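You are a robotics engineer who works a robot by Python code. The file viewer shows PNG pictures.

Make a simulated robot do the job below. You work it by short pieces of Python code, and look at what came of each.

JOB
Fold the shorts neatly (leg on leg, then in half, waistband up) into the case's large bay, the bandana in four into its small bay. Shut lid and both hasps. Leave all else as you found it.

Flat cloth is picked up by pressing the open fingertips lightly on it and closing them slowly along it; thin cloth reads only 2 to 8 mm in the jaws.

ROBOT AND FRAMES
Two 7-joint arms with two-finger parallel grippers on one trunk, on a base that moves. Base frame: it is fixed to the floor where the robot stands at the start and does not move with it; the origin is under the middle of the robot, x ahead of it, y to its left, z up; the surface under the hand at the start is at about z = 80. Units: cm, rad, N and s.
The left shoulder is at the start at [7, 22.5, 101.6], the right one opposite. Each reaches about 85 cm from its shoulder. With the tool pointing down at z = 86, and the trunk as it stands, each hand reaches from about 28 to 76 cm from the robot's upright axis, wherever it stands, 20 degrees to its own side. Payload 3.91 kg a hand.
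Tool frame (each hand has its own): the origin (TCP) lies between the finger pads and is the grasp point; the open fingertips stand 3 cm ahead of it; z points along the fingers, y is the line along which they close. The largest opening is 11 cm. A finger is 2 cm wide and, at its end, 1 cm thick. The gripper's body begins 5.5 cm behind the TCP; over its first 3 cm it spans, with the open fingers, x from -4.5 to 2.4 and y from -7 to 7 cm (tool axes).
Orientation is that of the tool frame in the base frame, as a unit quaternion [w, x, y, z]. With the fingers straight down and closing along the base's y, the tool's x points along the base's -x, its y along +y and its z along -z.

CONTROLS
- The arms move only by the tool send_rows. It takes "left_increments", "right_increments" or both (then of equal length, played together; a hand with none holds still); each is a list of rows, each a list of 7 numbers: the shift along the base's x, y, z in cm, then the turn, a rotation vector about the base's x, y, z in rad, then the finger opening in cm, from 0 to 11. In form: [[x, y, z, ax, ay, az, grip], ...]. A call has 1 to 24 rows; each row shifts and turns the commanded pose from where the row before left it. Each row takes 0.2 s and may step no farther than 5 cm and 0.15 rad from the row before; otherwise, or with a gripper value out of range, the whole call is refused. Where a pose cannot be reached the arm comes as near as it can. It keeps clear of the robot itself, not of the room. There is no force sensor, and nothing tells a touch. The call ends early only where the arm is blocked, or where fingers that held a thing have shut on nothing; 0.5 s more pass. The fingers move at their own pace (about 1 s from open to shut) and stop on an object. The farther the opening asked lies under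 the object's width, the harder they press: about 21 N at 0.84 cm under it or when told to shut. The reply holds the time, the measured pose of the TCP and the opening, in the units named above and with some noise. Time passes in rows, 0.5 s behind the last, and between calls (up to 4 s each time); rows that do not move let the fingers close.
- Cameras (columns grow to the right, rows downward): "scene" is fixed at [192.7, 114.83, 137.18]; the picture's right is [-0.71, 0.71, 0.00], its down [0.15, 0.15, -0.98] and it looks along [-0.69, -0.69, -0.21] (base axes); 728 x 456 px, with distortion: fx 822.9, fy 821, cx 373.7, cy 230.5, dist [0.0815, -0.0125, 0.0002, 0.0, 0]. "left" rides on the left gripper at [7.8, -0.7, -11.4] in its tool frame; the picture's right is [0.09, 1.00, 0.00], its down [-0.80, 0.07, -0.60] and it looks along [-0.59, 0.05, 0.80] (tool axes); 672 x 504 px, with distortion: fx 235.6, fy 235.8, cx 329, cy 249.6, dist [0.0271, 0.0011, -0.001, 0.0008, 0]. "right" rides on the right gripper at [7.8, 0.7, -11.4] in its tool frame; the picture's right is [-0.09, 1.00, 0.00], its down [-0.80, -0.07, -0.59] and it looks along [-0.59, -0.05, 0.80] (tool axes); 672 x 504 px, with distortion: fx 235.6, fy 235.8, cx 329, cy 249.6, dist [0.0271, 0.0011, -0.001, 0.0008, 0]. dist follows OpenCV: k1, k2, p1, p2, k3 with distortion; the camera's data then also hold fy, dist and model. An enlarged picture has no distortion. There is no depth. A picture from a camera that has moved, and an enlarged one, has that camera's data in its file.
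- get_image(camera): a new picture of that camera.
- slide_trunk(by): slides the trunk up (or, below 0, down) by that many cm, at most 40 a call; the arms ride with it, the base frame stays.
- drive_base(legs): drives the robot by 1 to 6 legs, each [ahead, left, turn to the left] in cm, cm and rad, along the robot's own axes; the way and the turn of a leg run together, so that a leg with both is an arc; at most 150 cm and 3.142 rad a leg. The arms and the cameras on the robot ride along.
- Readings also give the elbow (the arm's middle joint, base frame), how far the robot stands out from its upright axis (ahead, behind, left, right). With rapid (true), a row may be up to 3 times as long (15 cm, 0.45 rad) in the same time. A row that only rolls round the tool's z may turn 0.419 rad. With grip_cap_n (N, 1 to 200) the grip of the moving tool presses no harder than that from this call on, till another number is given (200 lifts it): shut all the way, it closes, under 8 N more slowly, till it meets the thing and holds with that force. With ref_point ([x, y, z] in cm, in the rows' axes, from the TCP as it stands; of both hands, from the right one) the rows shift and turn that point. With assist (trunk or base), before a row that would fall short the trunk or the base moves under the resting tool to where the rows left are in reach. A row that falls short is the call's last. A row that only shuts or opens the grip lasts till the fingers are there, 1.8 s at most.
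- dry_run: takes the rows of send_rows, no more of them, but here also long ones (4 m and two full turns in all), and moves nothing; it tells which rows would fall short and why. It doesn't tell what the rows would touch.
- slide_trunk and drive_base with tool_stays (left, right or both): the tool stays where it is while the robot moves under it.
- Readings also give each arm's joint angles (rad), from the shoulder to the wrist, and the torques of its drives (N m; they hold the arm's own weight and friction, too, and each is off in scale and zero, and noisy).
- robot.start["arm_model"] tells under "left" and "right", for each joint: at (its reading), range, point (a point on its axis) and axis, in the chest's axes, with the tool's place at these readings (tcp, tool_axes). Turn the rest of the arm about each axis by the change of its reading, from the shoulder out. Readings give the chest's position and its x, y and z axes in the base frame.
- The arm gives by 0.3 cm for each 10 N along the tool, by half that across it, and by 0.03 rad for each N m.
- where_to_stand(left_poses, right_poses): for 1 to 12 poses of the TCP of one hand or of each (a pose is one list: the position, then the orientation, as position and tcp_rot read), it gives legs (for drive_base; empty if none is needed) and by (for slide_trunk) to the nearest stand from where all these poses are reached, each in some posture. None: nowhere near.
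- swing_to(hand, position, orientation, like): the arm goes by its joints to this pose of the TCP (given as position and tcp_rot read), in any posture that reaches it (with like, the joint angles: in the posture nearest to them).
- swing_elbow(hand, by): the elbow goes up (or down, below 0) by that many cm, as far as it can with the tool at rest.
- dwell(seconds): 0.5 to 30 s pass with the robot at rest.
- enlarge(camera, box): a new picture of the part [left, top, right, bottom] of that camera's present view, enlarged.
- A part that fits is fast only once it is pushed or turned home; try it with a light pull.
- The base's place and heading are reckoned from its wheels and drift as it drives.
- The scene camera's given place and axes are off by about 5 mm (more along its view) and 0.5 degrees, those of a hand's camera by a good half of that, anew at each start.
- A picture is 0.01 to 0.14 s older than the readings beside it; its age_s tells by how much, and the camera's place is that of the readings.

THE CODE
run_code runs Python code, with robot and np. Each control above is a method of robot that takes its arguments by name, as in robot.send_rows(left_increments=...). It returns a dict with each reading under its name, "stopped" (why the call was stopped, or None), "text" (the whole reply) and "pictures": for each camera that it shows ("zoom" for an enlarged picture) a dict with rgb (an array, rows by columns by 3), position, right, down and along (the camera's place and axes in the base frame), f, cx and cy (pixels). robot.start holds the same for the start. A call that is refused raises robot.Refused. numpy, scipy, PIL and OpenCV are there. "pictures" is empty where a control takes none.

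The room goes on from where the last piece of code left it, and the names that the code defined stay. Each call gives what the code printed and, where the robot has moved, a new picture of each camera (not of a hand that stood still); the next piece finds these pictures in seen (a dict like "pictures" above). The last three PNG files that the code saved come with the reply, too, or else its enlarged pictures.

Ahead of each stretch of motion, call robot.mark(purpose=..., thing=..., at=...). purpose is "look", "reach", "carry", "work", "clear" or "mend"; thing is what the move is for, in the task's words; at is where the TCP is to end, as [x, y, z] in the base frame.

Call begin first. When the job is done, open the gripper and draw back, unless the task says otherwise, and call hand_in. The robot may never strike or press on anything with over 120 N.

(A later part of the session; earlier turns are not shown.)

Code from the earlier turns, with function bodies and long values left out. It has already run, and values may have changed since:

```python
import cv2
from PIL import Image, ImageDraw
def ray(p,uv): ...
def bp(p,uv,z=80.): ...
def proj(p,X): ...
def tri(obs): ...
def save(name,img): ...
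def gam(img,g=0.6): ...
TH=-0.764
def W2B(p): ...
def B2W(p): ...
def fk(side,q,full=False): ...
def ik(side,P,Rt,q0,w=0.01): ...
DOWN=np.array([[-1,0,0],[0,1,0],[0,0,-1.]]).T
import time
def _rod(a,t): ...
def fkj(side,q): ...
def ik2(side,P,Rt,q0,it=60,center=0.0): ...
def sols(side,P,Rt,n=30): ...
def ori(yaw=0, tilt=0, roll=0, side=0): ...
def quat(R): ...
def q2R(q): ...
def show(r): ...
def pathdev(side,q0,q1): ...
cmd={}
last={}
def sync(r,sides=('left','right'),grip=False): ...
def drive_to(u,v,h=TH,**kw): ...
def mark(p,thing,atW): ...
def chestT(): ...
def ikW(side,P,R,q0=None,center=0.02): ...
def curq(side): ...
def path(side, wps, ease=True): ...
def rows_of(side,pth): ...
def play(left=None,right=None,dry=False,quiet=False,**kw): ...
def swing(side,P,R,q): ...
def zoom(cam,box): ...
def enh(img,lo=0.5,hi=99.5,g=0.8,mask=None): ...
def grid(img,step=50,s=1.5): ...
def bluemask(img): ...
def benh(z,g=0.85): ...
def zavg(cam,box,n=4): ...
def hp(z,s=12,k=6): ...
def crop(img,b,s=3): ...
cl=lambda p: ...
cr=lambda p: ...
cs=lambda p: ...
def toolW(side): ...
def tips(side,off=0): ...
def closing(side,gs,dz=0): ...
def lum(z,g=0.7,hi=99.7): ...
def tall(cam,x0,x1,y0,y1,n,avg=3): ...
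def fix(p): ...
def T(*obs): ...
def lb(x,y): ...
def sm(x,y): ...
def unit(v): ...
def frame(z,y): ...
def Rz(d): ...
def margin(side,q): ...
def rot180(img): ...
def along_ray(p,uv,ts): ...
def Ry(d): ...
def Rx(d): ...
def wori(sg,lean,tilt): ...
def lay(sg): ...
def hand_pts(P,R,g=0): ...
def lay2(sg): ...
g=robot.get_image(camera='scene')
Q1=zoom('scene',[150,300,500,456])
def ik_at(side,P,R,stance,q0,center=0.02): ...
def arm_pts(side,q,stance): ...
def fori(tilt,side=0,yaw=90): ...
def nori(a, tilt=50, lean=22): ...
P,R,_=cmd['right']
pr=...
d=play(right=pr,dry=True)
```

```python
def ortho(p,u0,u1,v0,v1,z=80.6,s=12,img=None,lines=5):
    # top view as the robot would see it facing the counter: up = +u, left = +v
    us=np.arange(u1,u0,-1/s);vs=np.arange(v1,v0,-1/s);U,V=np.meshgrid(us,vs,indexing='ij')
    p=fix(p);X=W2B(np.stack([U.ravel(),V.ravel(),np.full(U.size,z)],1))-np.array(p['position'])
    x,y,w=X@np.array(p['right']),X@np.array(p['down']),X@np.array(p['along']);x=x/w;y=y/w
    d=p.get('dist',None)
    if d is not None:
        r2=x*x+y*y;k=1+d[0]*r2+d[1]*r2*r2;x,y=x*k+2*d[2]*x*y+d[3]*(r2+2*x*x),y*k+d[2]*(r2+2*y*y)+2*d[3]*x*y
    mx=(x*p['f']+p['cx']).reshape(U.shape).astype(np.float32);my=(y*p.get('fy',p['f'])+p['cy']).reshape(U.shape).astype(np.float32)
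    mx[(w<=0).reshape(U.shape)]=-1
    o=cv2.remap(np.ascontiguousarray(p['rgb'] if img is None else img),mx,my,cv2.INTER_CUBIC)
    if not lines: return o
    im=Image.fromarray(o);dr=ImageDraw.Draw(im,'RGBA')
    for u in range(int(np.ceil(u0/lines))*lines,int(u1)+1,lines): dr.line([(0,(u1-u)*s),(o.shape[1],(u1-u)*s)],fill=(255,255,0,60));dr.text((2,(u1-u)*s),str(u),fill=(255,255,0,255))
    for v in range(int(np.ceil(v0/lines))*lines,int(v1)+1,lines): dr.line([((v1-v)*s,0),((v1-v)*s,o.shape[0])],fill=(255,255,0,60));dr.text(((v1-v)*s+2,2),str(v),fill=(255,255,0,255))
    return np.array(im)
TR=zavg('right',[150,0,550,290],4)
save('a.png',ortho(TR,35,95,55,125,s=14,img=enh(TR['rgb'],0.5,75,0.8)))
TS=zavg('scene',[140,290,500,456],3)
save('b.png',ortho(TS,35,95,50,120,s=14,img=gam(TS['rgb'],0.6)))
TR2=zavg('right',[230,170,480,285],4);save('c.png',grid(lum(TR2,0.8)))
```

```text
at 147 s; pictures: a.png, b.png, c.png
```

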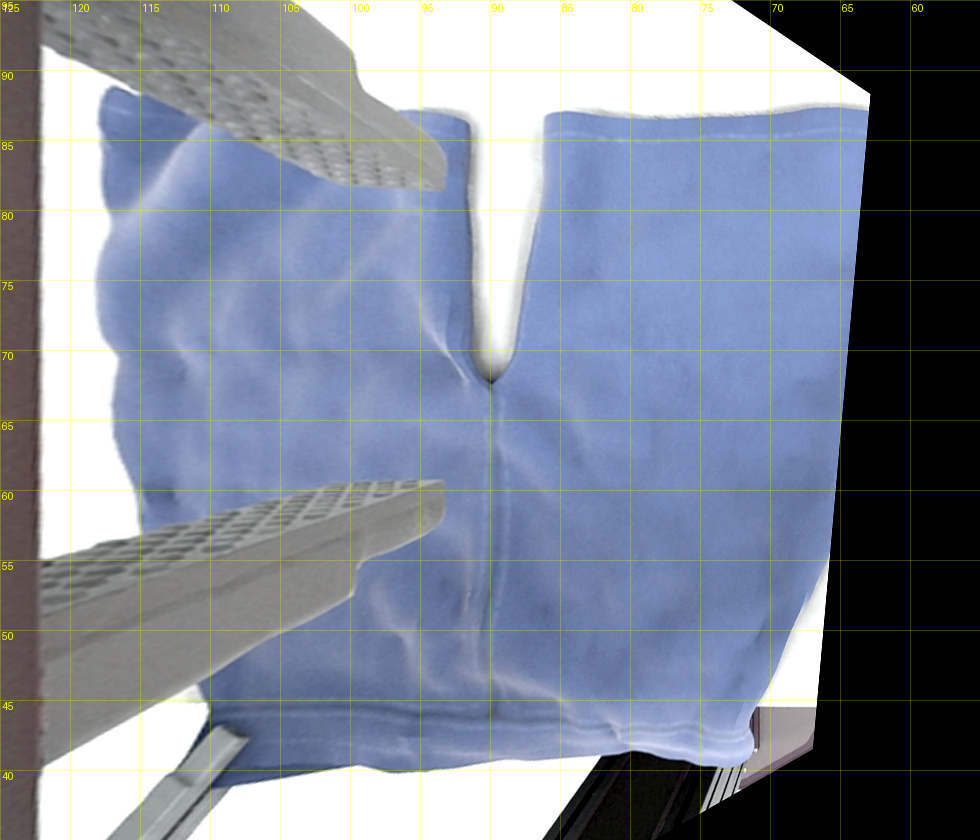

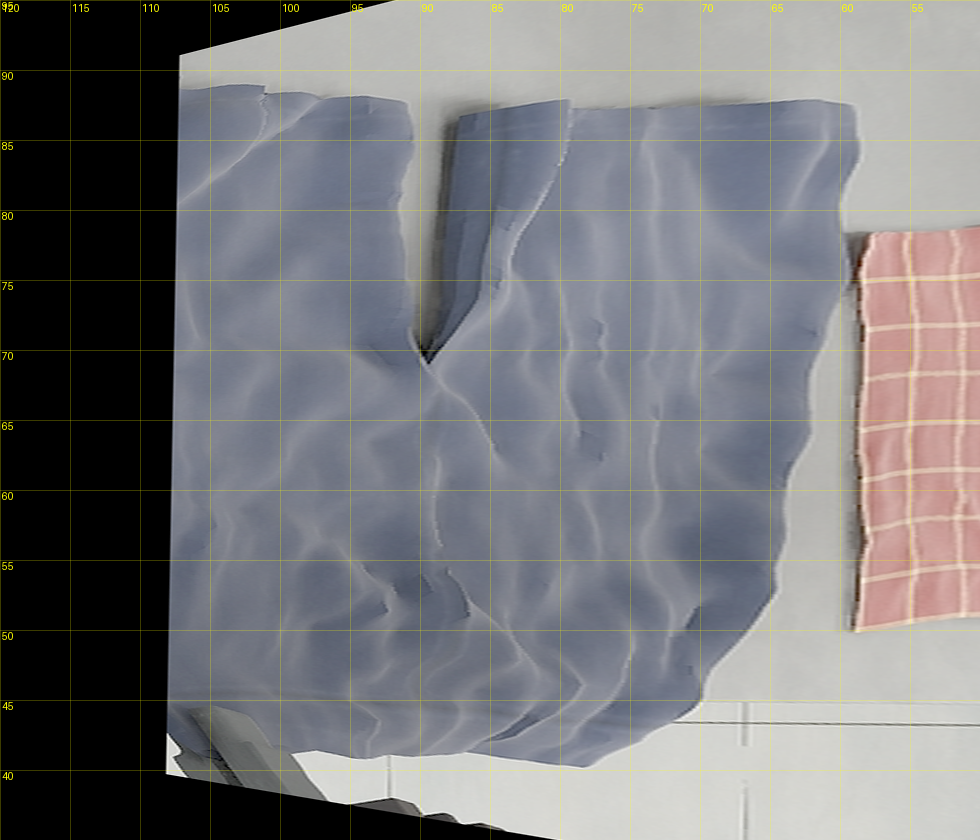

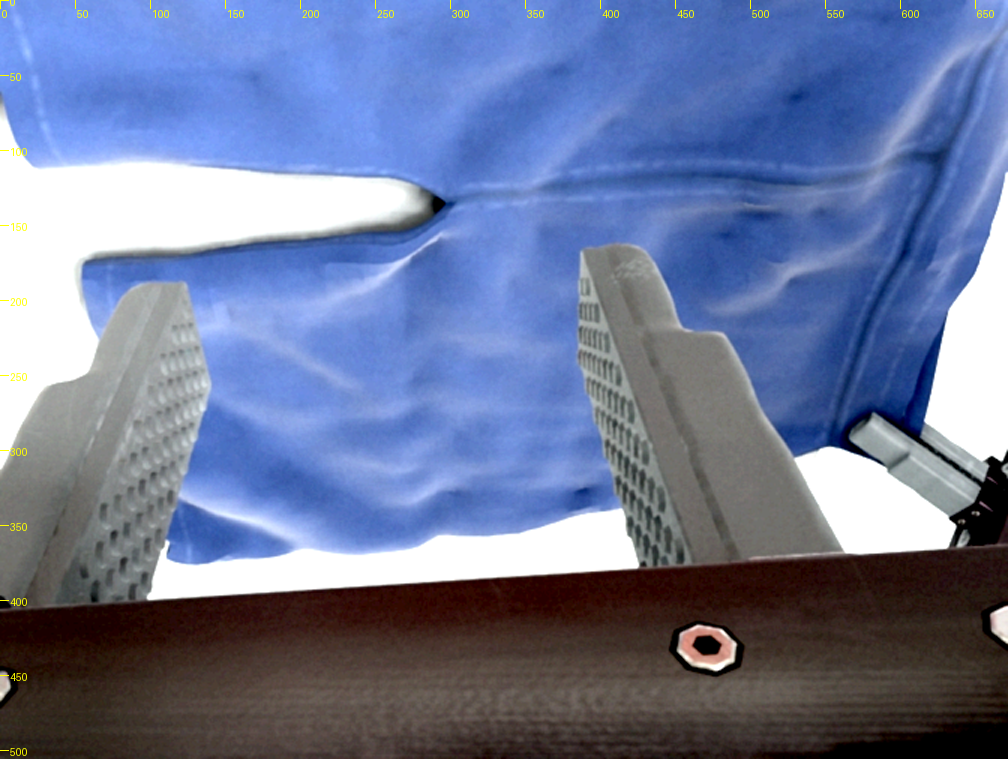

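```python
def segpts(a,b,n=6): return a+np.outer(np.linspace(0,1,n),b-a)
def boxd(P,lo,hi): return np.linalg.norm(np.maximum(0,np.maximum(np.array(lo)-P,P-np.array(hi))),axis=1)
def spheres(side,q):
    P,R,pts,_=fkj(side,q);cam=P+R@np.array([7.8,0,-11.4])
    S=[(p,6.) for p in segpts(pts[2],pts[3],4)[1:]]+[(p,4.5) for p in segpts(pts[3],pts[4],6)[1:]]+[(pts[5],4.5),(P-13*R[:,2],4.),(P+R@np.array([-1,4,-8]),4.),(P+R@np.array([-1,-4,-8]),4.),(P,2.5),(cam,2.8)]
    return np.array([s[0] for s in S]),np.array([s[1] for s in S])
def clear1(side,q,st):
    C,rr=spheres(side,q)
    d=min((boxd(C,[-12,-14,-22],[15,14,8])-rr)[1:].min(),(boxd(C,[-17,-8,-140],[-2,8,0])-rr).min())
    dc=(np.linalg.norm(C[3:8]-C[-1],axis=1)-rr[3:8]-2.8).min()
    Wp=C@Rz(st[2]).T+[st[0],st[1],st[3]];dt=(boxd(Wp,[44.2,-40,70],[115,140,80])-rr)[:9].min()
    return min(d,dc+1,dt)
def clear2(ql,qr):
    A,ra=spheres('left',ql);B,rb=spheres('right',qr);return (np.linalg.norm(A[:,None]-B[None],axis=2)-ra[:,None]-rb[None]).min()
def colu(st): return (np.array([[-2,8,0],[-2,-8,0],[-17,8,0],[-17,-8,0]])@Rz(st[2]).T)[:,0].max()+st[0]
LP=[([41.3,108.15,83.2],nori(0,55)),([41.3,102,92],nori(40,52)),([41.3,90,97],nori(80,48)),([41.3,79,92],nori(115,42)),([41.3,72.5,85],nori(145,38))]
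RP=[([85,115,83],ori(0,12,0,5)),([85,108,98],ori(0,15,0,10)),([85,90,106],ori(0,15,0,15)),([85,73,98],ori(0,12,0,25)),([84.5,64.5,85],ori(0,10,0,30))]
def evalst(st,idx,flip=False,verbose=False):
    ql=np.array([0.9,0.8,-1.7,1.6,-0.2,0.1,-1.2]);qr=np.array([1.2,0.6,-1.7,1.3,-1.0,0.0,1.5 if not flip else -1.]);sc=1e9
    for i in idx:
        ql,el=ik_at('left',*LP[i],st,ql);Rr=RP[i][1]@(Rz(180) if flip else np.eye(3));qr,er=ik_at('right',RP[i][0],Rr,st,qr)
        s=min(margin('left',ql)*20,margin('right',qr)*20,clear1('left',ql,st),clear1('right',qr,st),clear2(ql,qr),43.5-colu(st))-10*(el+er if el+er>0.2 else 0)
        if verbose: print(i,ql,qr,'%.1f %.1f | %.1f %.1f %.1f'%(el,er,clear1('left',ql,st),clear1('right',qr,st),clear2(ql,qr)))
        sc=min(sc,s)
        if sc<-15 and not verbose: break
    return sc
t0=time.time()
for idx in ([0,1,2,3,4],[0,1,2],[2,3,4]):
    out=[]
    for h in (20,35,50,65,80):
        for u in (18,25,32):
            for v in range(44,101,8):
                for cz in (128,137.6):
                    out.append((evalst((u,v,h,cz),idx,True),u,v,h,cz))
    out.sort(reverse=True);print(idx,[(round(o[0],1),)+o[1:] for o in out[:8]],time.time()-t0)
```

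```text
[0, 1, 2, 3, 4] [(np.float64(-3.2), 25, 60, 80, 128), (np.float64(-4.4), 18, 68, 80, 128), (np.float64(-4.5), 32, 68, 80, 128), (np.float64(-4.5), 32, 76, 80, 128), (np.float64(-4.5), 32, 68, 65, 128), (np.float64(-4.5), 25, 76, 80, 128), (np.float64(-4.5), 25, 76, 65, 128), (np.float64(-4.5), 25, 76, 50, 128)] 9.217338562011719
[0, 1, 2] [(np.float64(4.0), 32, 68, 80, 137.6), (np.float64(3.1), 18, 68, 80, 128), (np.float64(2.1), 25, 68, 80, 128), (np.float64(1.6), 18, 76, 80, 137.6), (np.float64(1.4), 32, 76, 65, 137.6), (np.float64(1.3), 25, 84, 65, 137.6), (np.float64(1.3), 25, 68, 80, 137.6), (np.float64(1.2), 32, 68, 80, 128)] 16.51378893852234
[2, 3, 4] [(np.float64(4.5), 18, 44, 65, 137.6), (np.float64(4.3), 18, 44, 65, 128), (np.float64(4.2), 18, 60, 50, 137.6), (np.float64(4.2), 18, 44, 80, 137.6), (np.float64(3.9), 18, 52, 65, 137.6), (np.float64(3.6), 18, 52, 80, 137.6), (np.float64(3.4), 18, 60, 65, 137.6), (np.float64(3.4), 18, 52, 50, 128)] 25.038254976272583
at 147 s; pictures: none, as the robot has not moved
```

```python
for st,idx in (((28,67,78,137.6),[0,1,2]),((28,67,78,131),[0,1,2]),((29,69,78,134),[0,1,2]),((24,52,78,137.6),[2,3,4]),((24,52,78,131),[2,3,4])):
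    print(st,round(evalst(st,idx,True,True),1),colu(st))
def arc(st0,st1,n=8):
    dt=np.radians(st1[2]-st0[2]);d=Rz(-st0[2])[:2,:2]@(np.array(st1[:2])-st0[:2])
    Vf=lambda a:np.array([[np.sin(a),-(1-np.cos(a))],[1-np.cos(a),np.sin(a)]])/a if abs(a)>1e-6 else np.eye(2)
    leg=np.linalg.solve(Vf(dt),d)
    return [(*(np.array(st0[:2])+Rz(st0[2])[:2,:2]@Vf(dt*t)@leg*t),st0[2]+np.degrees(dt)*t,st0[3]) for t in np.linspace(0,1,n+1)]
q=curq('left')
for st in arc((24.9,90.75,0.3,137.6),(29,69,78,137.6)):
    q,e=ik_at('left',*LP[0],st,q,center=0.005);print(np.array(st),q,round(e,2),round(clear1('left',q,st),1),round(clear2(q,curq('right')),1),round(colu(st),1))
```

```text
0 [ 0.88  0.26 -1.75  0.86 -0.52  0.68 -0.93] [ 1.1   0.37 -2.36  0.28 -0.66  0.42  0.23] 0.0 0.0 | 9.9 11.7 33.8
1 [ 0.91  0.58 -1.67  1.56 -0.49  0.22 -1.43] [ 0.23  0.21  0.33  1.51  0.24 -1.51 -2.36] 0.0 0.0 | 10.7 7.6 26.2
2 [ 0.76  0.69 -1.72  2.1  -0.29 -0.45 -2.11] [ 0.12 -0.14  0.98  2.13 -0.22 -1.74 -2.54] 0.0 0.0 | 5.9 0.3 10.1
(28, 67, 78, 137.6) 0.3 35.409357424234926
0 [ 0.94  0.42 -1.66  1.17 -0.6   0.55 -0.86] [ 1.14  0.65 -1.57  0.62 -1.01 -0.17 -0.25] 0.0 0.0 | 11.4 10.1 35.2
1 [ 1.    0.66 -1.63  1.75 -0.56  0.17 -1.31] [ 1.34  1.2  -1.52  1.47 -1.24 -0.34  0.05] 0.0 0.0 | 10.8 9.3 36.1
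2 [ 0.89  0.71 -1.66  2.26 -0.46 -0.52 -1.89] [ 0.88  1.98 -1.09  2.15 -1.06 -0.15  0.07] 0.0 0.0 | 4.1 10.1 37.3
(28, 67, 78, 131) 4.1 35.409357424234926
0 [ 0.88  0.42 -1.67  1.15 -0.57  0.54 -0.91] [ 1.06  0.69 -1.53  0.7  -0.96 -0.22 -0.23] 0.0 0.0 | 11.3 9.9 35.2
1 [ 0.92  0.67 -1.64  1.74 -0.52  0.15 -1.38] [ 1.22  1.24 -1.48  1.54 -1.18 -0.38  0.06] 0.0 0.0 | 10.8 9.1 36.1
2 [ 0.76  0.74 -1.69  2.24 -0.34 -0.54 -2.07] [ 0.88  2.02 -1.22  2.2  -0.93 -0.21  0.05] 0.0 0.0 | 2.3 9.9 37.3
(29, 69, 78, 134) 2.3 36.409357424234926
2 [ 1.05  0.54 -1.71  1.71 -0.43 -0.1  -1.92] [ 1.27  1.38 -1.44  1.55 -1.13 -0.3  -0.06] 0.0 0.0 | 10.8 9.5 37.3
3 [ 1.    0.39 -2.05  1.87 -0.05 -0.68 -2.54] [ 0.74  1.86 -1.58  1.88 -0.27 -0.14 -0.19] 0.0 0.0 | 8.1 10.2 36.2
4 [ 1.09 -0.09 -2.52  1.69  0.14 -0.99 -2.65] [ 0.29  1.57 -1.72  1.55  0.4  -0.05 -0.17] 0.0 0.0 | 6.1 10.5 35.7
(24, 52, 78, 137.6) 1.0 31.409357424234926
2 [ 1.16  0.58 -1.66  1.85 -0.54 -0.12 -1.78] [ 1.41  1.4  -1.39  1.58 -1.33 -0.28 -0.04] 0.0 0.0 | 10.8 9.6 37.3
3 [ 1.06  0.45 -1.91  2.05 -0.28 -0.76 -2.4 ] [ 0.91  2.01 -1.52  2.   -0.49 -0.09 -0.18] 0.0 0.0 | 5.4 10.4 36.2
4 [ 1.22 -0.03 -2.38  1.91 -0.07 -1.07 -2.54] [ 0.48  1.8  -1.8   1.76  0.29 -0.02 -0.22] 0.0 0.0 | 2.9 10.6 35.7
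(24, 52, 78, 131) 2.8 31.409357424234926
[ 24.9   90.75   0.3  137.6 ] [-0.13  0.93 -1.74  1.68  1.13 -0.01 -0.67] 0.0 10.7 46.8 22.9
[ 23.72  88.01  10.01 137.6 ] [-0.04  1.02 -1.65  1.73  0.86  0.05 -0.69] 0.0 10.8 44.2 23.1
[ 23.01  85.1   19.73 137.6 ] [ 0.08  1.05 -1.59  1.74  0.6   0.11 -0.7 ] 0.0 11.0 41.4 23.8
[ 22.81  82.12  29.44 137.6 ] [ 0.2   1.04 -1.54  1.7   0.34  0.16 -0.72] 0.0 11.1 38.3 25.0
[ 23.11  79.15  39.15 137.6 ] [ 0.33  0.97 -1.5   1.63  0.09  0.23 -0.76] 0.0 11.2 35.0 26.6
[ 23.91  76.27  48.86 137.6 ] [ 0.46  0.86 -1.49  1.52 -0.13  0.3  -0.8 ] 0.0 11.2 31.6 28.6
[ 25.19  73.57  58.58 137.6 ] [ 0.59  0.71 -1.52  1.38 -0.31  0.37 -0.86] 0.0 11.3 28.2 31.0
[ 26.9   71.12  68.29 137.6 ] [ 0.72  0.54 -1.58  1.19 -0.46  0.47 -0.92] 0.0 11.3 24.8 33.6
[ 29.   69.   78.  137.6] [ 0.83  0.33 -1.68  0.97 -0.57  0.6  -0.98] 0.0 10.8 21.6 36.4
at 147 s; pictures: none, as the robot has not moved
```

```python
mark('reach','shorts',[56,110,112])
r=drive_to(30,70,TH+np.radians(78),tool_stays='left')
print(toolW('left'),toolW('right'))
```

```text
left W [ 40.42 109.38  83.19] g 0.34 q [ 0.99  0.36 -2.08  1.13 -0.11  0.62 -0.61]
right W [ 55.57 111.63 111.86] g 6.05 q [ 1.49  0.95 -1.45  1.94 -1.46  0.09  0.99]
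robot [30.35 71.2 ] 0.623 chest z 137.62 t 158.8
(array([ 40.42, 109.38,  83.19]), array([[ 0.27,  0.58,  0.77],
       [ 0.94,  0.02, -0.35],
       [-0.22,  0.82, -0.53]])) (array([ 55.57, 111.63, 111.86]), array([[ 0.96, -0.18, -0.21],
       [-0.17, -0.98,  0.04],
       [-0.21,  0.  , -0.98]]))
at 159 s; pictures: scene, right, left
```

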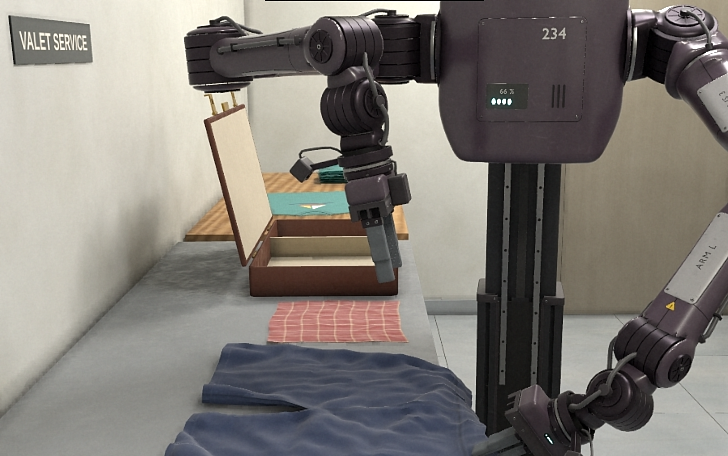

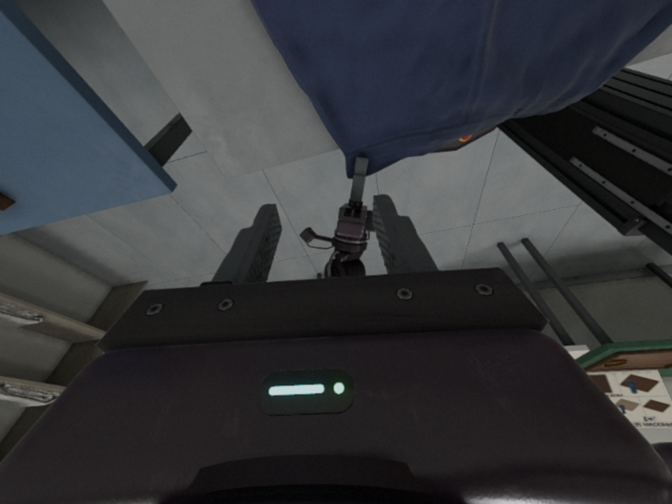

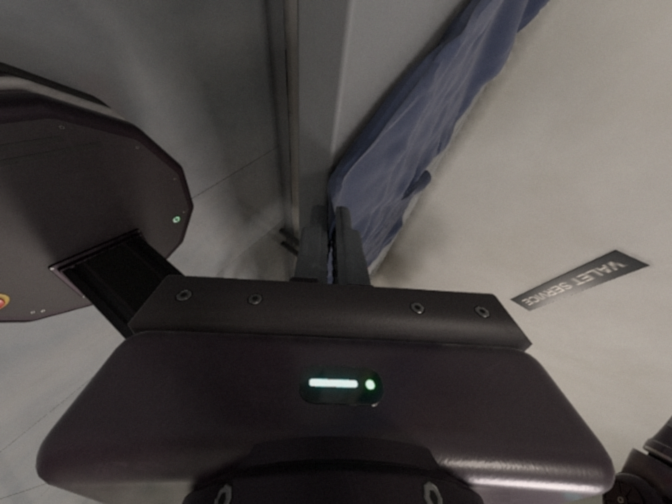

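```python
def rori(leanu=0,leanv=0):   # camera toward the wall, closing along v; fingers lean toward -u by leanu and toward +v by leanv
    return Rx(leanv)@Ry(leanu)@DOWN@Rz(180)
print(rori(12,10))
Pn=[85,109,109];pr=path('right',[(10,Pn,rori(10,3),6)])
d=play(right=pr,dry=True)
if 'every row' in d['text']:
    mark('reach','shorts',Pn);r=play(right=pr)
    TR=zavg('right',[190,0,660,290],4)
    save('a.png',ortho(TR,35,95,55,125,s=14,img=enh(TR['rgb'],0.5,75,0.8)))
```

```text
[[ 0.98  0.   -0.21]
 [ 0.04 -0.98  0.17]
 [-0.2  -0.17 -0.96]]
DRY: every row is in reach
left W [ 40.43 109.37  83.19] g 0.34 q [ 0.99  0.36 -2.09  1.12 -0.1   0.62 -0.6 ]
right W [ 84.93 109.   109.08] g 6.05 q [ 1.8   1.27 -1.95  1.38 -1.38  0.27 -0.07]
robot [30.33 71.2 ] 0.623 chest z 137.76 t 162.0
right err [-0.07  0.    0.08] [-0. -0. -0.]
at 162 s; pictures: scene, right, a.png
```

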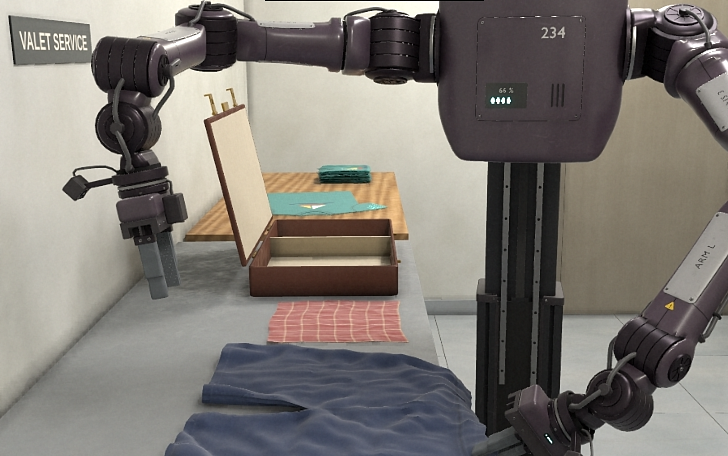

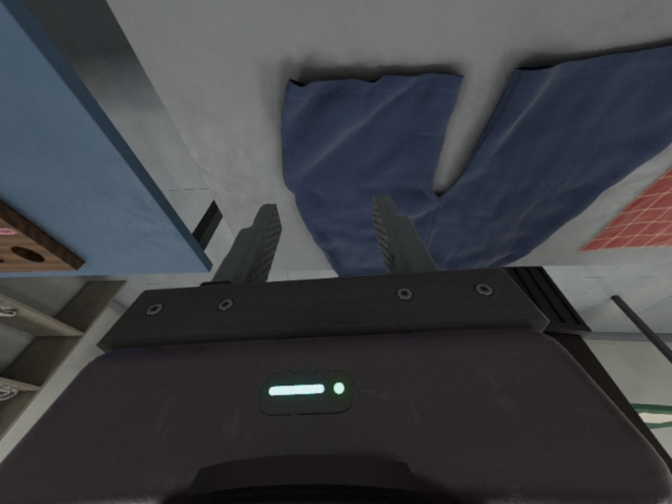

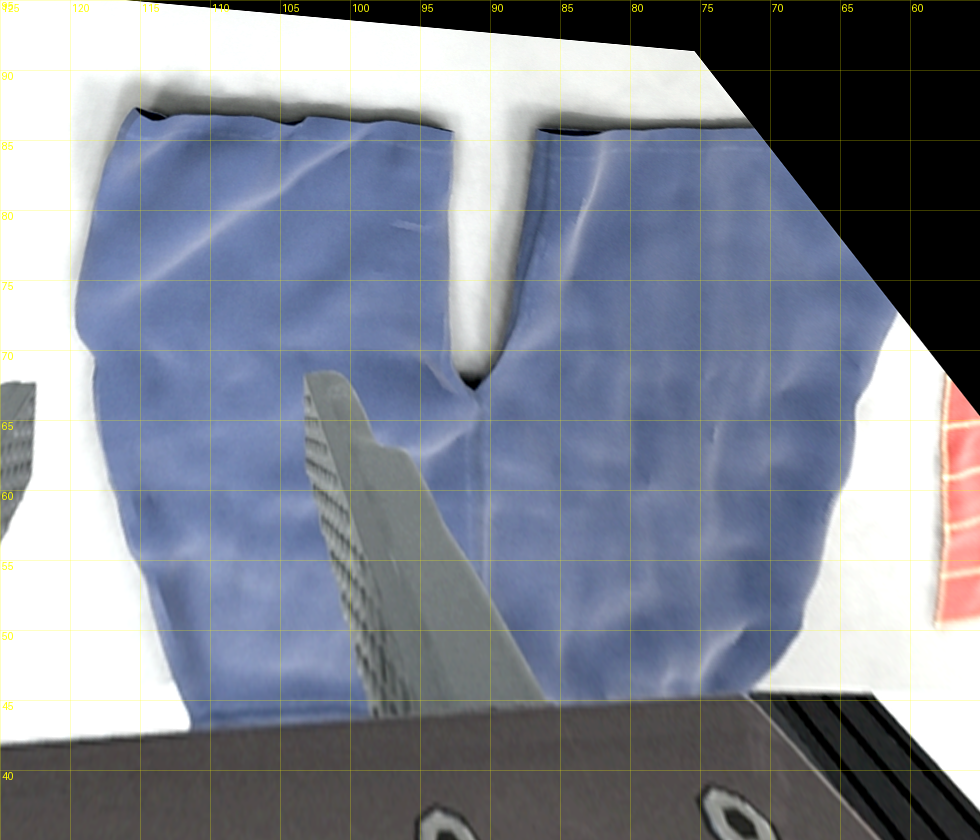

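```python
U1=zavg('right',[255,50,375,170],5);save('a.png',grid(enh(U1['rgb'],0.5,70,0.8)))
U2=zavg('right',[380,20,672,240],4);save('b.png',grid(enh(U2['rgb'],0.5,70,0.8)))
U3=zavg('scene',[140,330,340,456],3);save('c.png',grid(lum(U3,0.8)))
print(B2W(U1['position']))
```

```text
[ 94.44 107.93 119.03]
at 162 s; pictures: a.png, b.png, c.png
```

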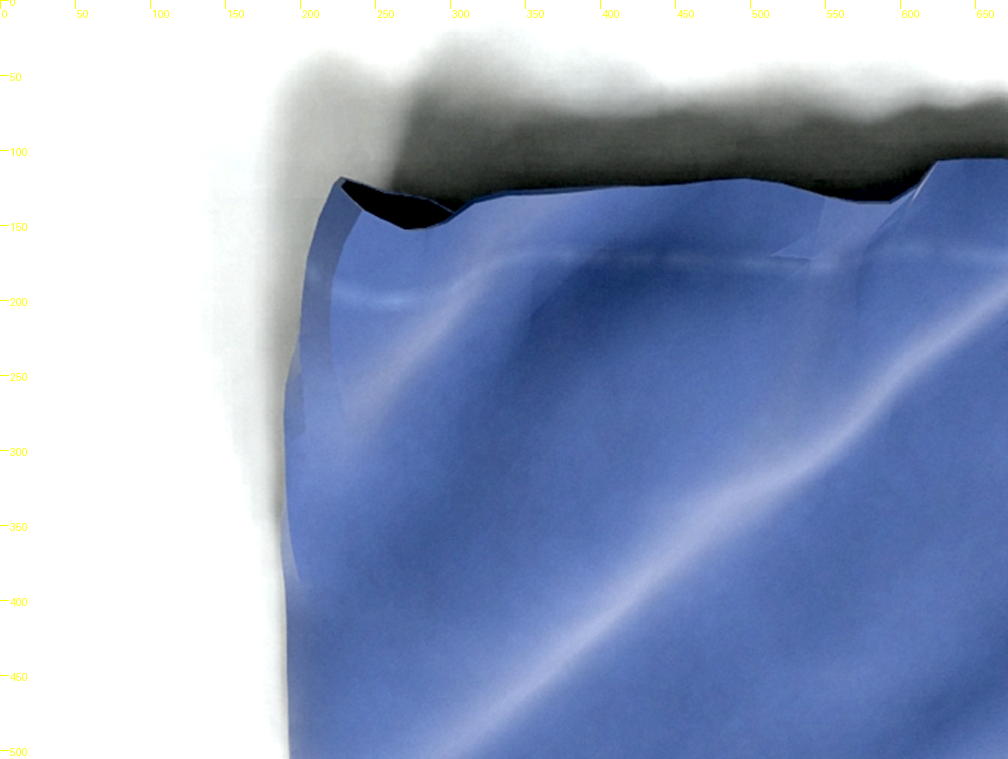

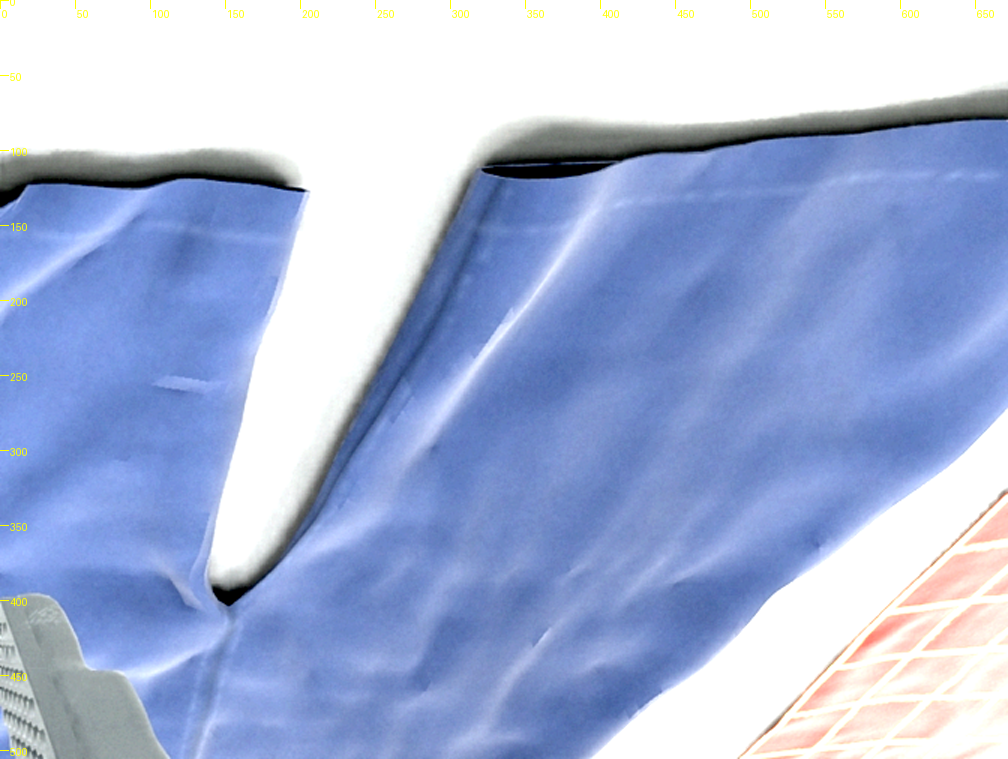

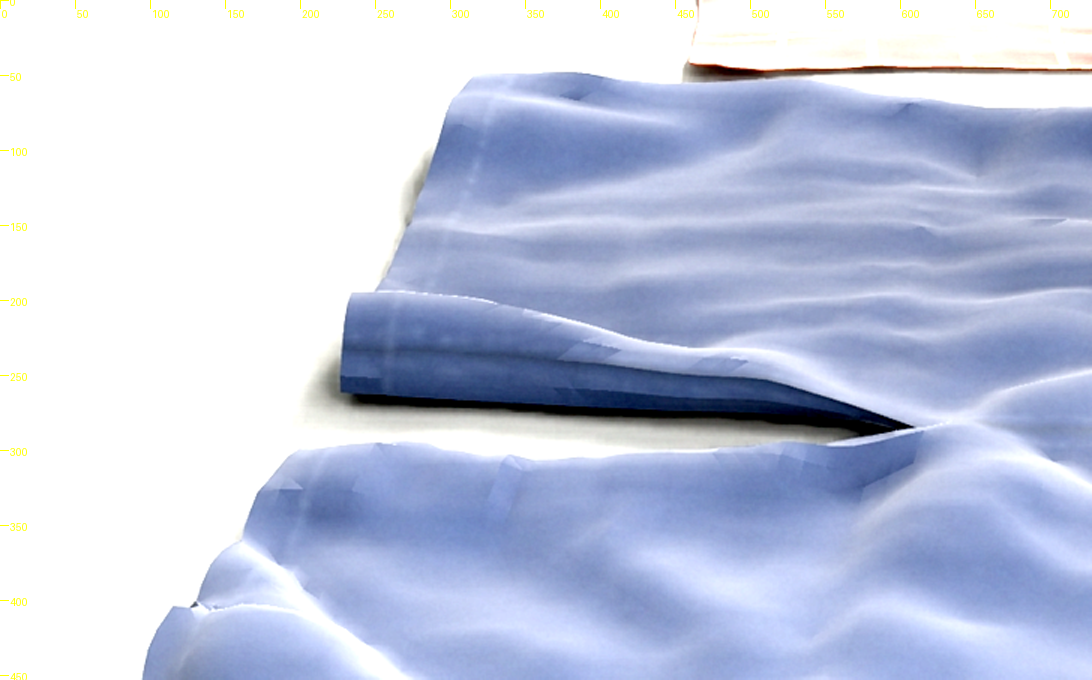

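```python
PG=np.array([84.6,115.2,83.0]);RGf=rori(0,-1.5)
pr=path('right',[(8,PG+[0,0,6],RGf,6),(4,PG,RGf,6)])
d=play(right=pr,dry=True)
if 'every row' in d['text']:
    mark('reach','shorts',PG);r=play(right=pr);print(last['right_joint torques'])
    z=zavg('right',[220,110,440,285],2);save('a.png',grid(enh(z['rgb'],0.5,80,0.8)))
```

```text
DRY: every row is in reach
left W [ 40.41 109.36  83.21] g 0.34 q [ 0.99  0.36 -2.09  1.12 -0.1   0.62 -0.6 ]
right W [ 84.57 115.34  83.11] g 6.05 q [ 1.13  0.55 -2.1   0.46 -0.86  0.44 -0.01]
robot [30.33 71.2 ] 0.623 chest z 137.72 t 164.8
right err [-0.03  0.14  0.11] [-0.    0.01  0.  ]
[22.85, 3.13, 1.43, -3.15, 0.15, 0.03, -0.03]
at 165 s; pictures: scene, right, a.png
```

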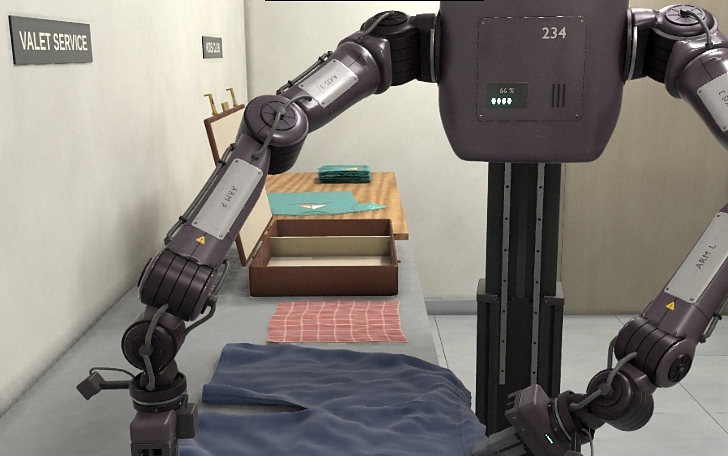

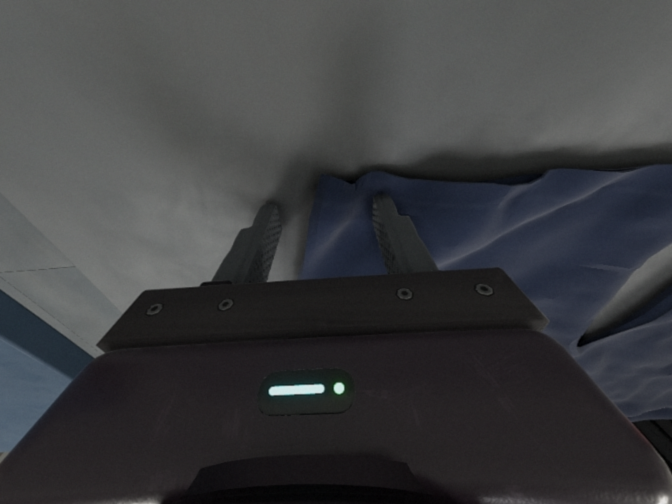

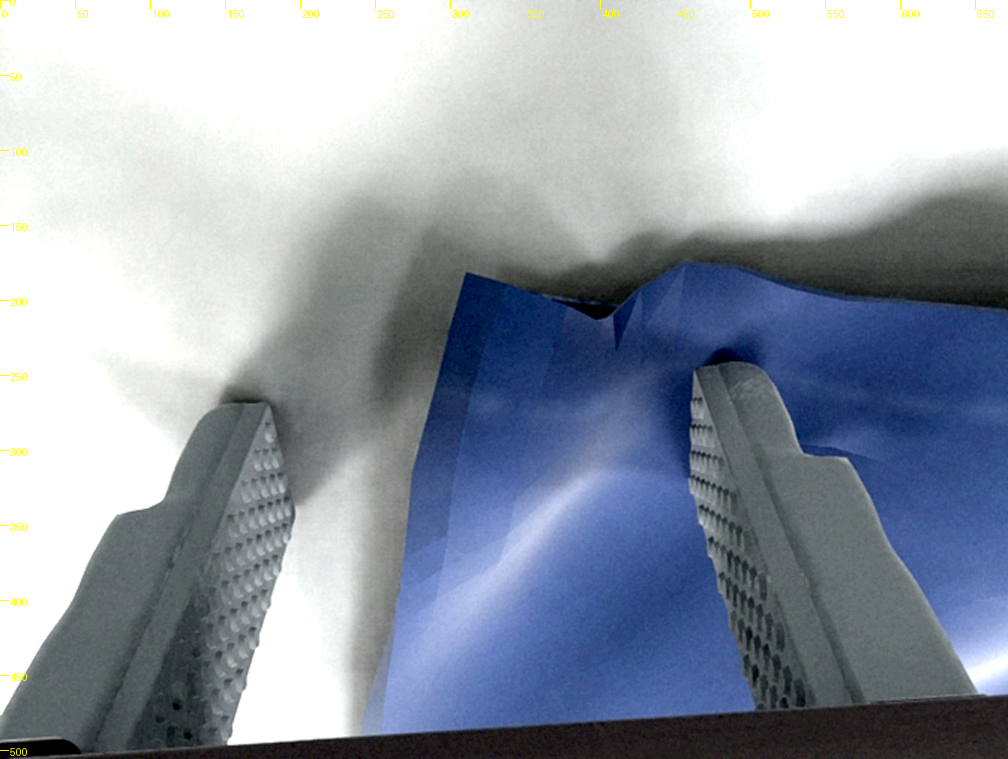

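```python
def pinch(side,g0,dP=(0,0,0),step=0.7):
    P,R,g=cmd[side];gs=list(np.arange(g0-step,1.25,-step))+[0,0,0];n=len(gs)
    return [(P+np.array(dP)*(i+1)/n,R,float(gg)) for i,gg in enumerate(gs)]
r=play(right=pinch('right',6,(0,0.3,0.03)));print(last['right_joint torques'])
z=zavg('right',[220,110,440,285],2);save('a.png',grid(enh(z['rgb'],0.5,80,0.8)))
```

```text
left W [ 40.42 109.36  83.2 ] g 0.34 q [ 0.99  0.36 -2.09  1.12 -0.1   0.62 -0.6 ]
right W [ 84.6  115.54  83.13] g 1.05 q [ 1.14  0.54 -2.13  0.45 -0.85  0.46  0.01]
robot [30.33 71.2 ] 0.623 chest z 137.7 t 168.4
right err [0.   0.04 0.1 ] [-0.  0. -0.]
[23.59, 3.19, 1.35, -3.23, 0.15, -0.14, -0.04]
at 168 s; pictures: scene, right, a.png
```

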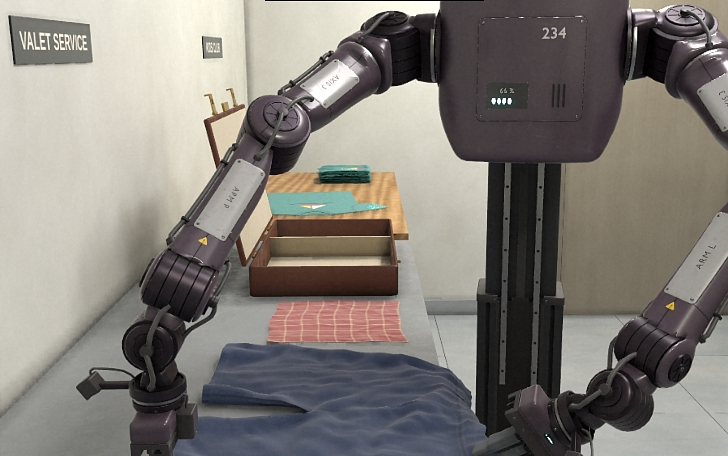

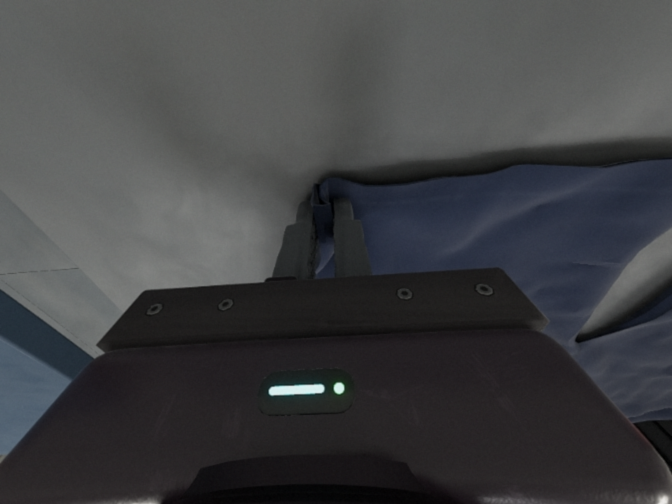

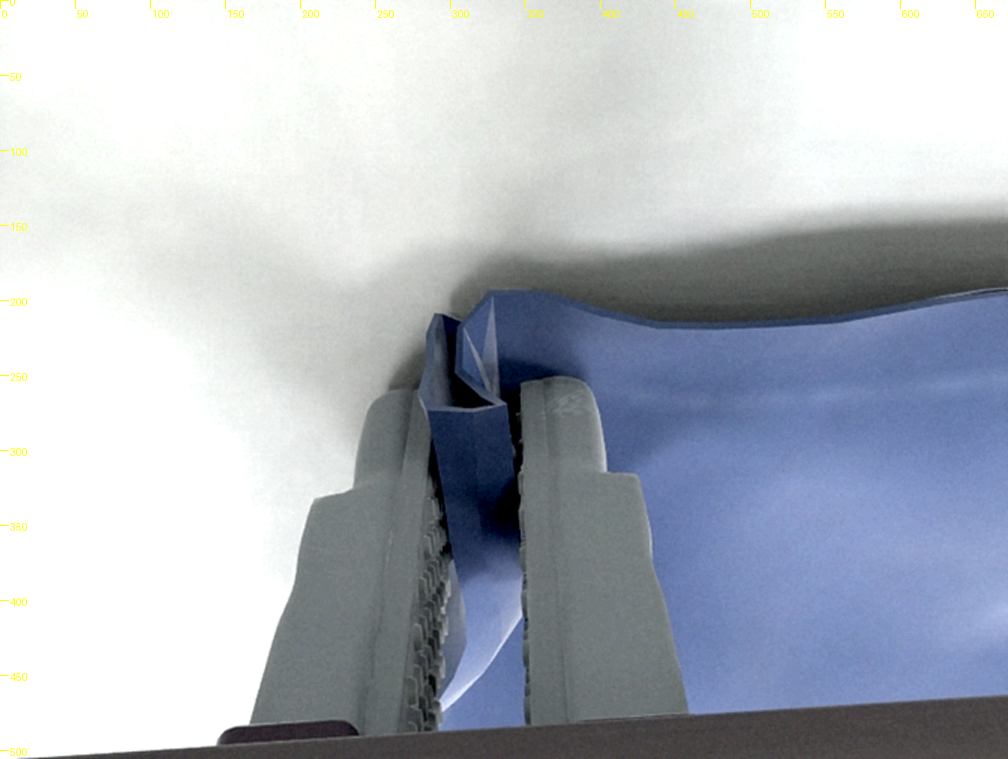

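```python
sync(robot.dwell(seconds=0.5),['left']) if False else None
PL0=cmd['left'][0].copy();print(PL0,cmd['right'][0])
pl=path('left',[(7,[40.7,103,91],nori(38,54),None),(9,[40.9,91.5,97.5],nori(82,52),None)])
pr=path('right',[(7,[84.5,106,94.5],rori(0,5),None),(9,[84.3,90.5,105.5],rori(0,18),None)])
print([round(float(np.linalg.norm(a[0]+a[1][:,2]*2-b[0]-b[1][:,2]*3)),1) for a,b in zip(pl,pr)])
d=play(left=pl,right=pr,dry=True)
```

```text
[ 40.42 109.38  83.19] [ 84.6  115.5   83.03]
[43.1, 43.0, 42.9, 42.8, 42.6, 42.5, 42.5, 42.4, 42.4, 42.3, 42.3, 42.3, 42.3, 42.3, 42.3, 42.3]
DRY: every row is in reach
at 168 s; pictures: scene
```

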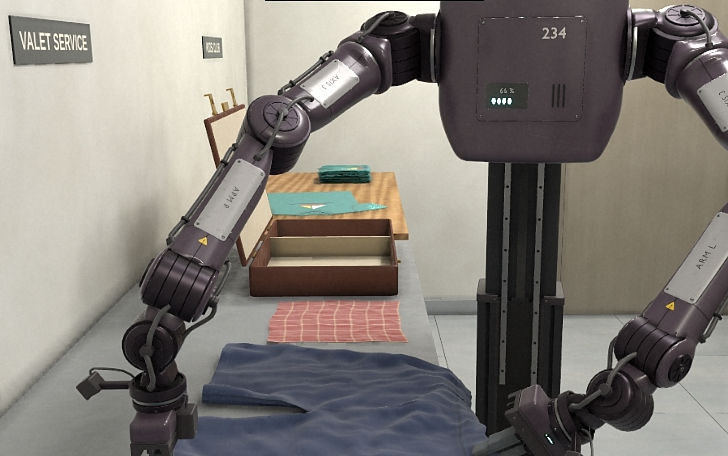

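```python
pl=path('left',[(7,[40.6,103,90.5],nori(38,54),None),(9,[40.7,91.5,97],nori(82,52),None)])
pr=path('right',[(7,[84.6,106,94],rori(0,5),None),(9,[84.6,90.5,104.5],rori(0,18),None)])
mark('work','shorts',pr[-1][0]);r=play(left=pl,right=pr)
U3=zoom('scene',[150,230,500,456]);save('c.png',grid(lum(U3,0.8)))
```

```text
left W [40.62 91.63 97.1 ] g 0.34 q [ 1.05  0.67 -2.19  2.17  0.1  -0.41 -2.15]
right W [ 84.54  90.5  104.56] g 1.03 q [ 1.52  2.11 -1.83  2.07 -0.99 -0.04 -0.26]
robot [30.33 71.2 ] 0.623 chest z 137.62 t 172.8
left err [-0.08  0.13  0.1 ] [-0.  0.  0.]
right err [-0.06 -0.    0.06] [ 0.    0.   -0.01]
at 173 s; pictures: scene, right, left, c.png
```

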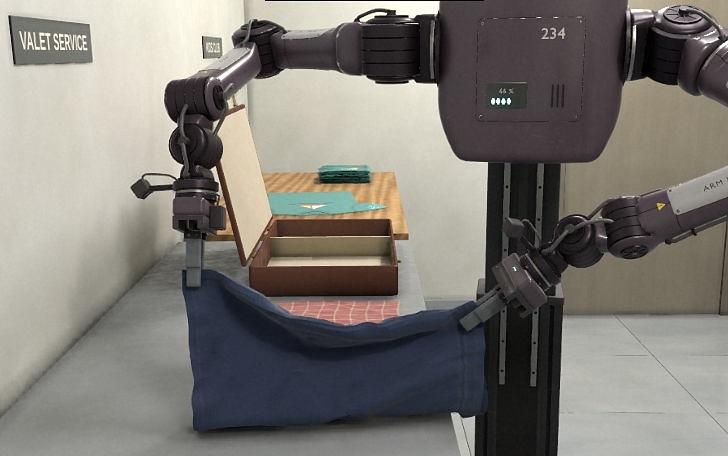

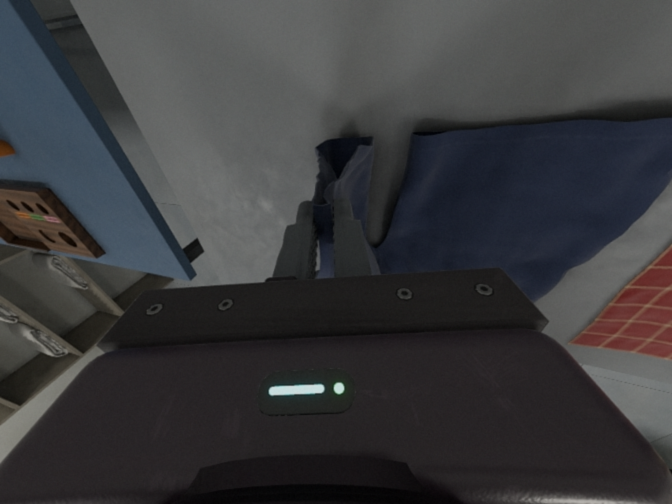

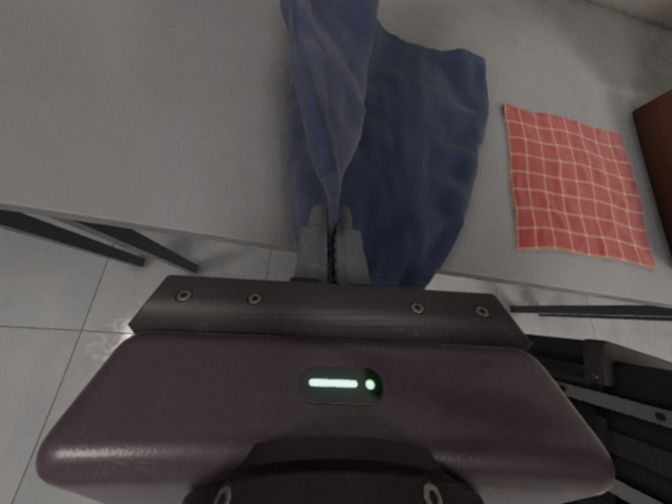

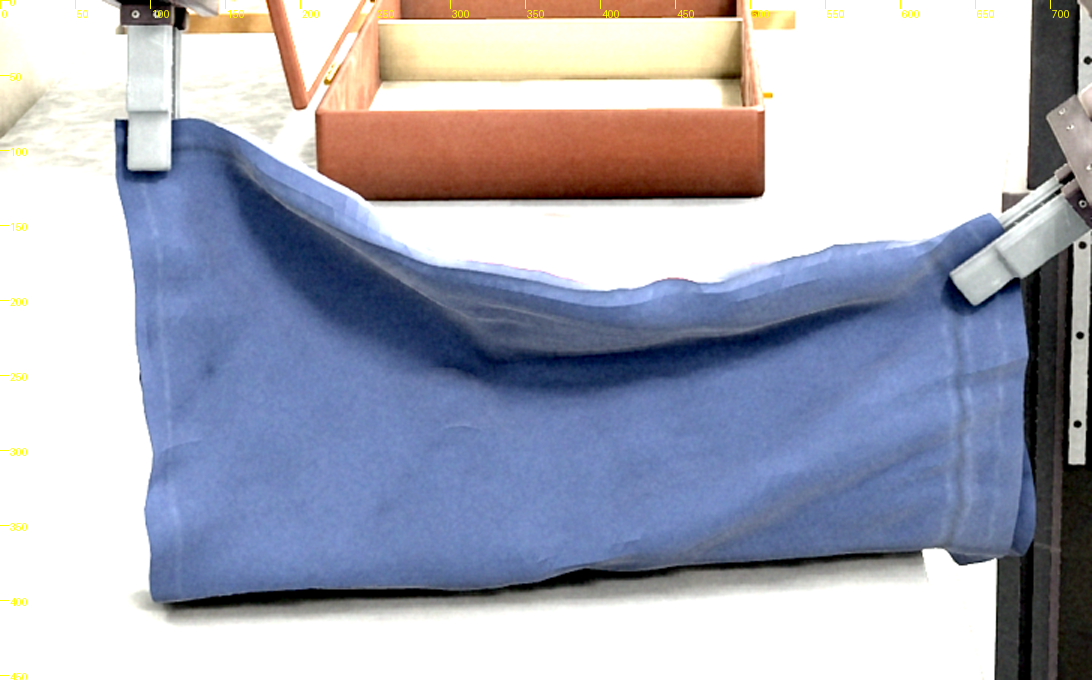

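```python
h=last['robot x, y, heading'][2]
r=drive_to(25,53,h,tool_stays='both')
VL=zavg('left',[250,0,672,290],3);VR=zavg('right',[290,90,672,330],3)
save('a.png',ortho(VL,35,95,45,105,z=80.8,s=14,img=gam(VL['rgb'],0.65)));save('b.png',ortho(VR,35,95,45,105,z=80.8,s=14,img=gam(VR['rgb'],0.65)))
print(toolW('left')[0],toolW('right')[0])
```

```text
left W [40.57 91.9  97.1 ] g 0.34 q [ 1.23  0.53 -1.99  1.73 -0.17 -0.01 -1.87]
right W [ 84.43  90.84 104.51] g 1.03 q [ 1.53  1.48 -1.78  1.52 -1.    0.05 -0.12]
robot [24.86 52.67] 0.635 chest z 137.69 t 177.3
[40.57 91.9  97.1 ] [ 84.43  90.84 104.51]
at 178 s; pictures: scene, right, a.png, b.png
```

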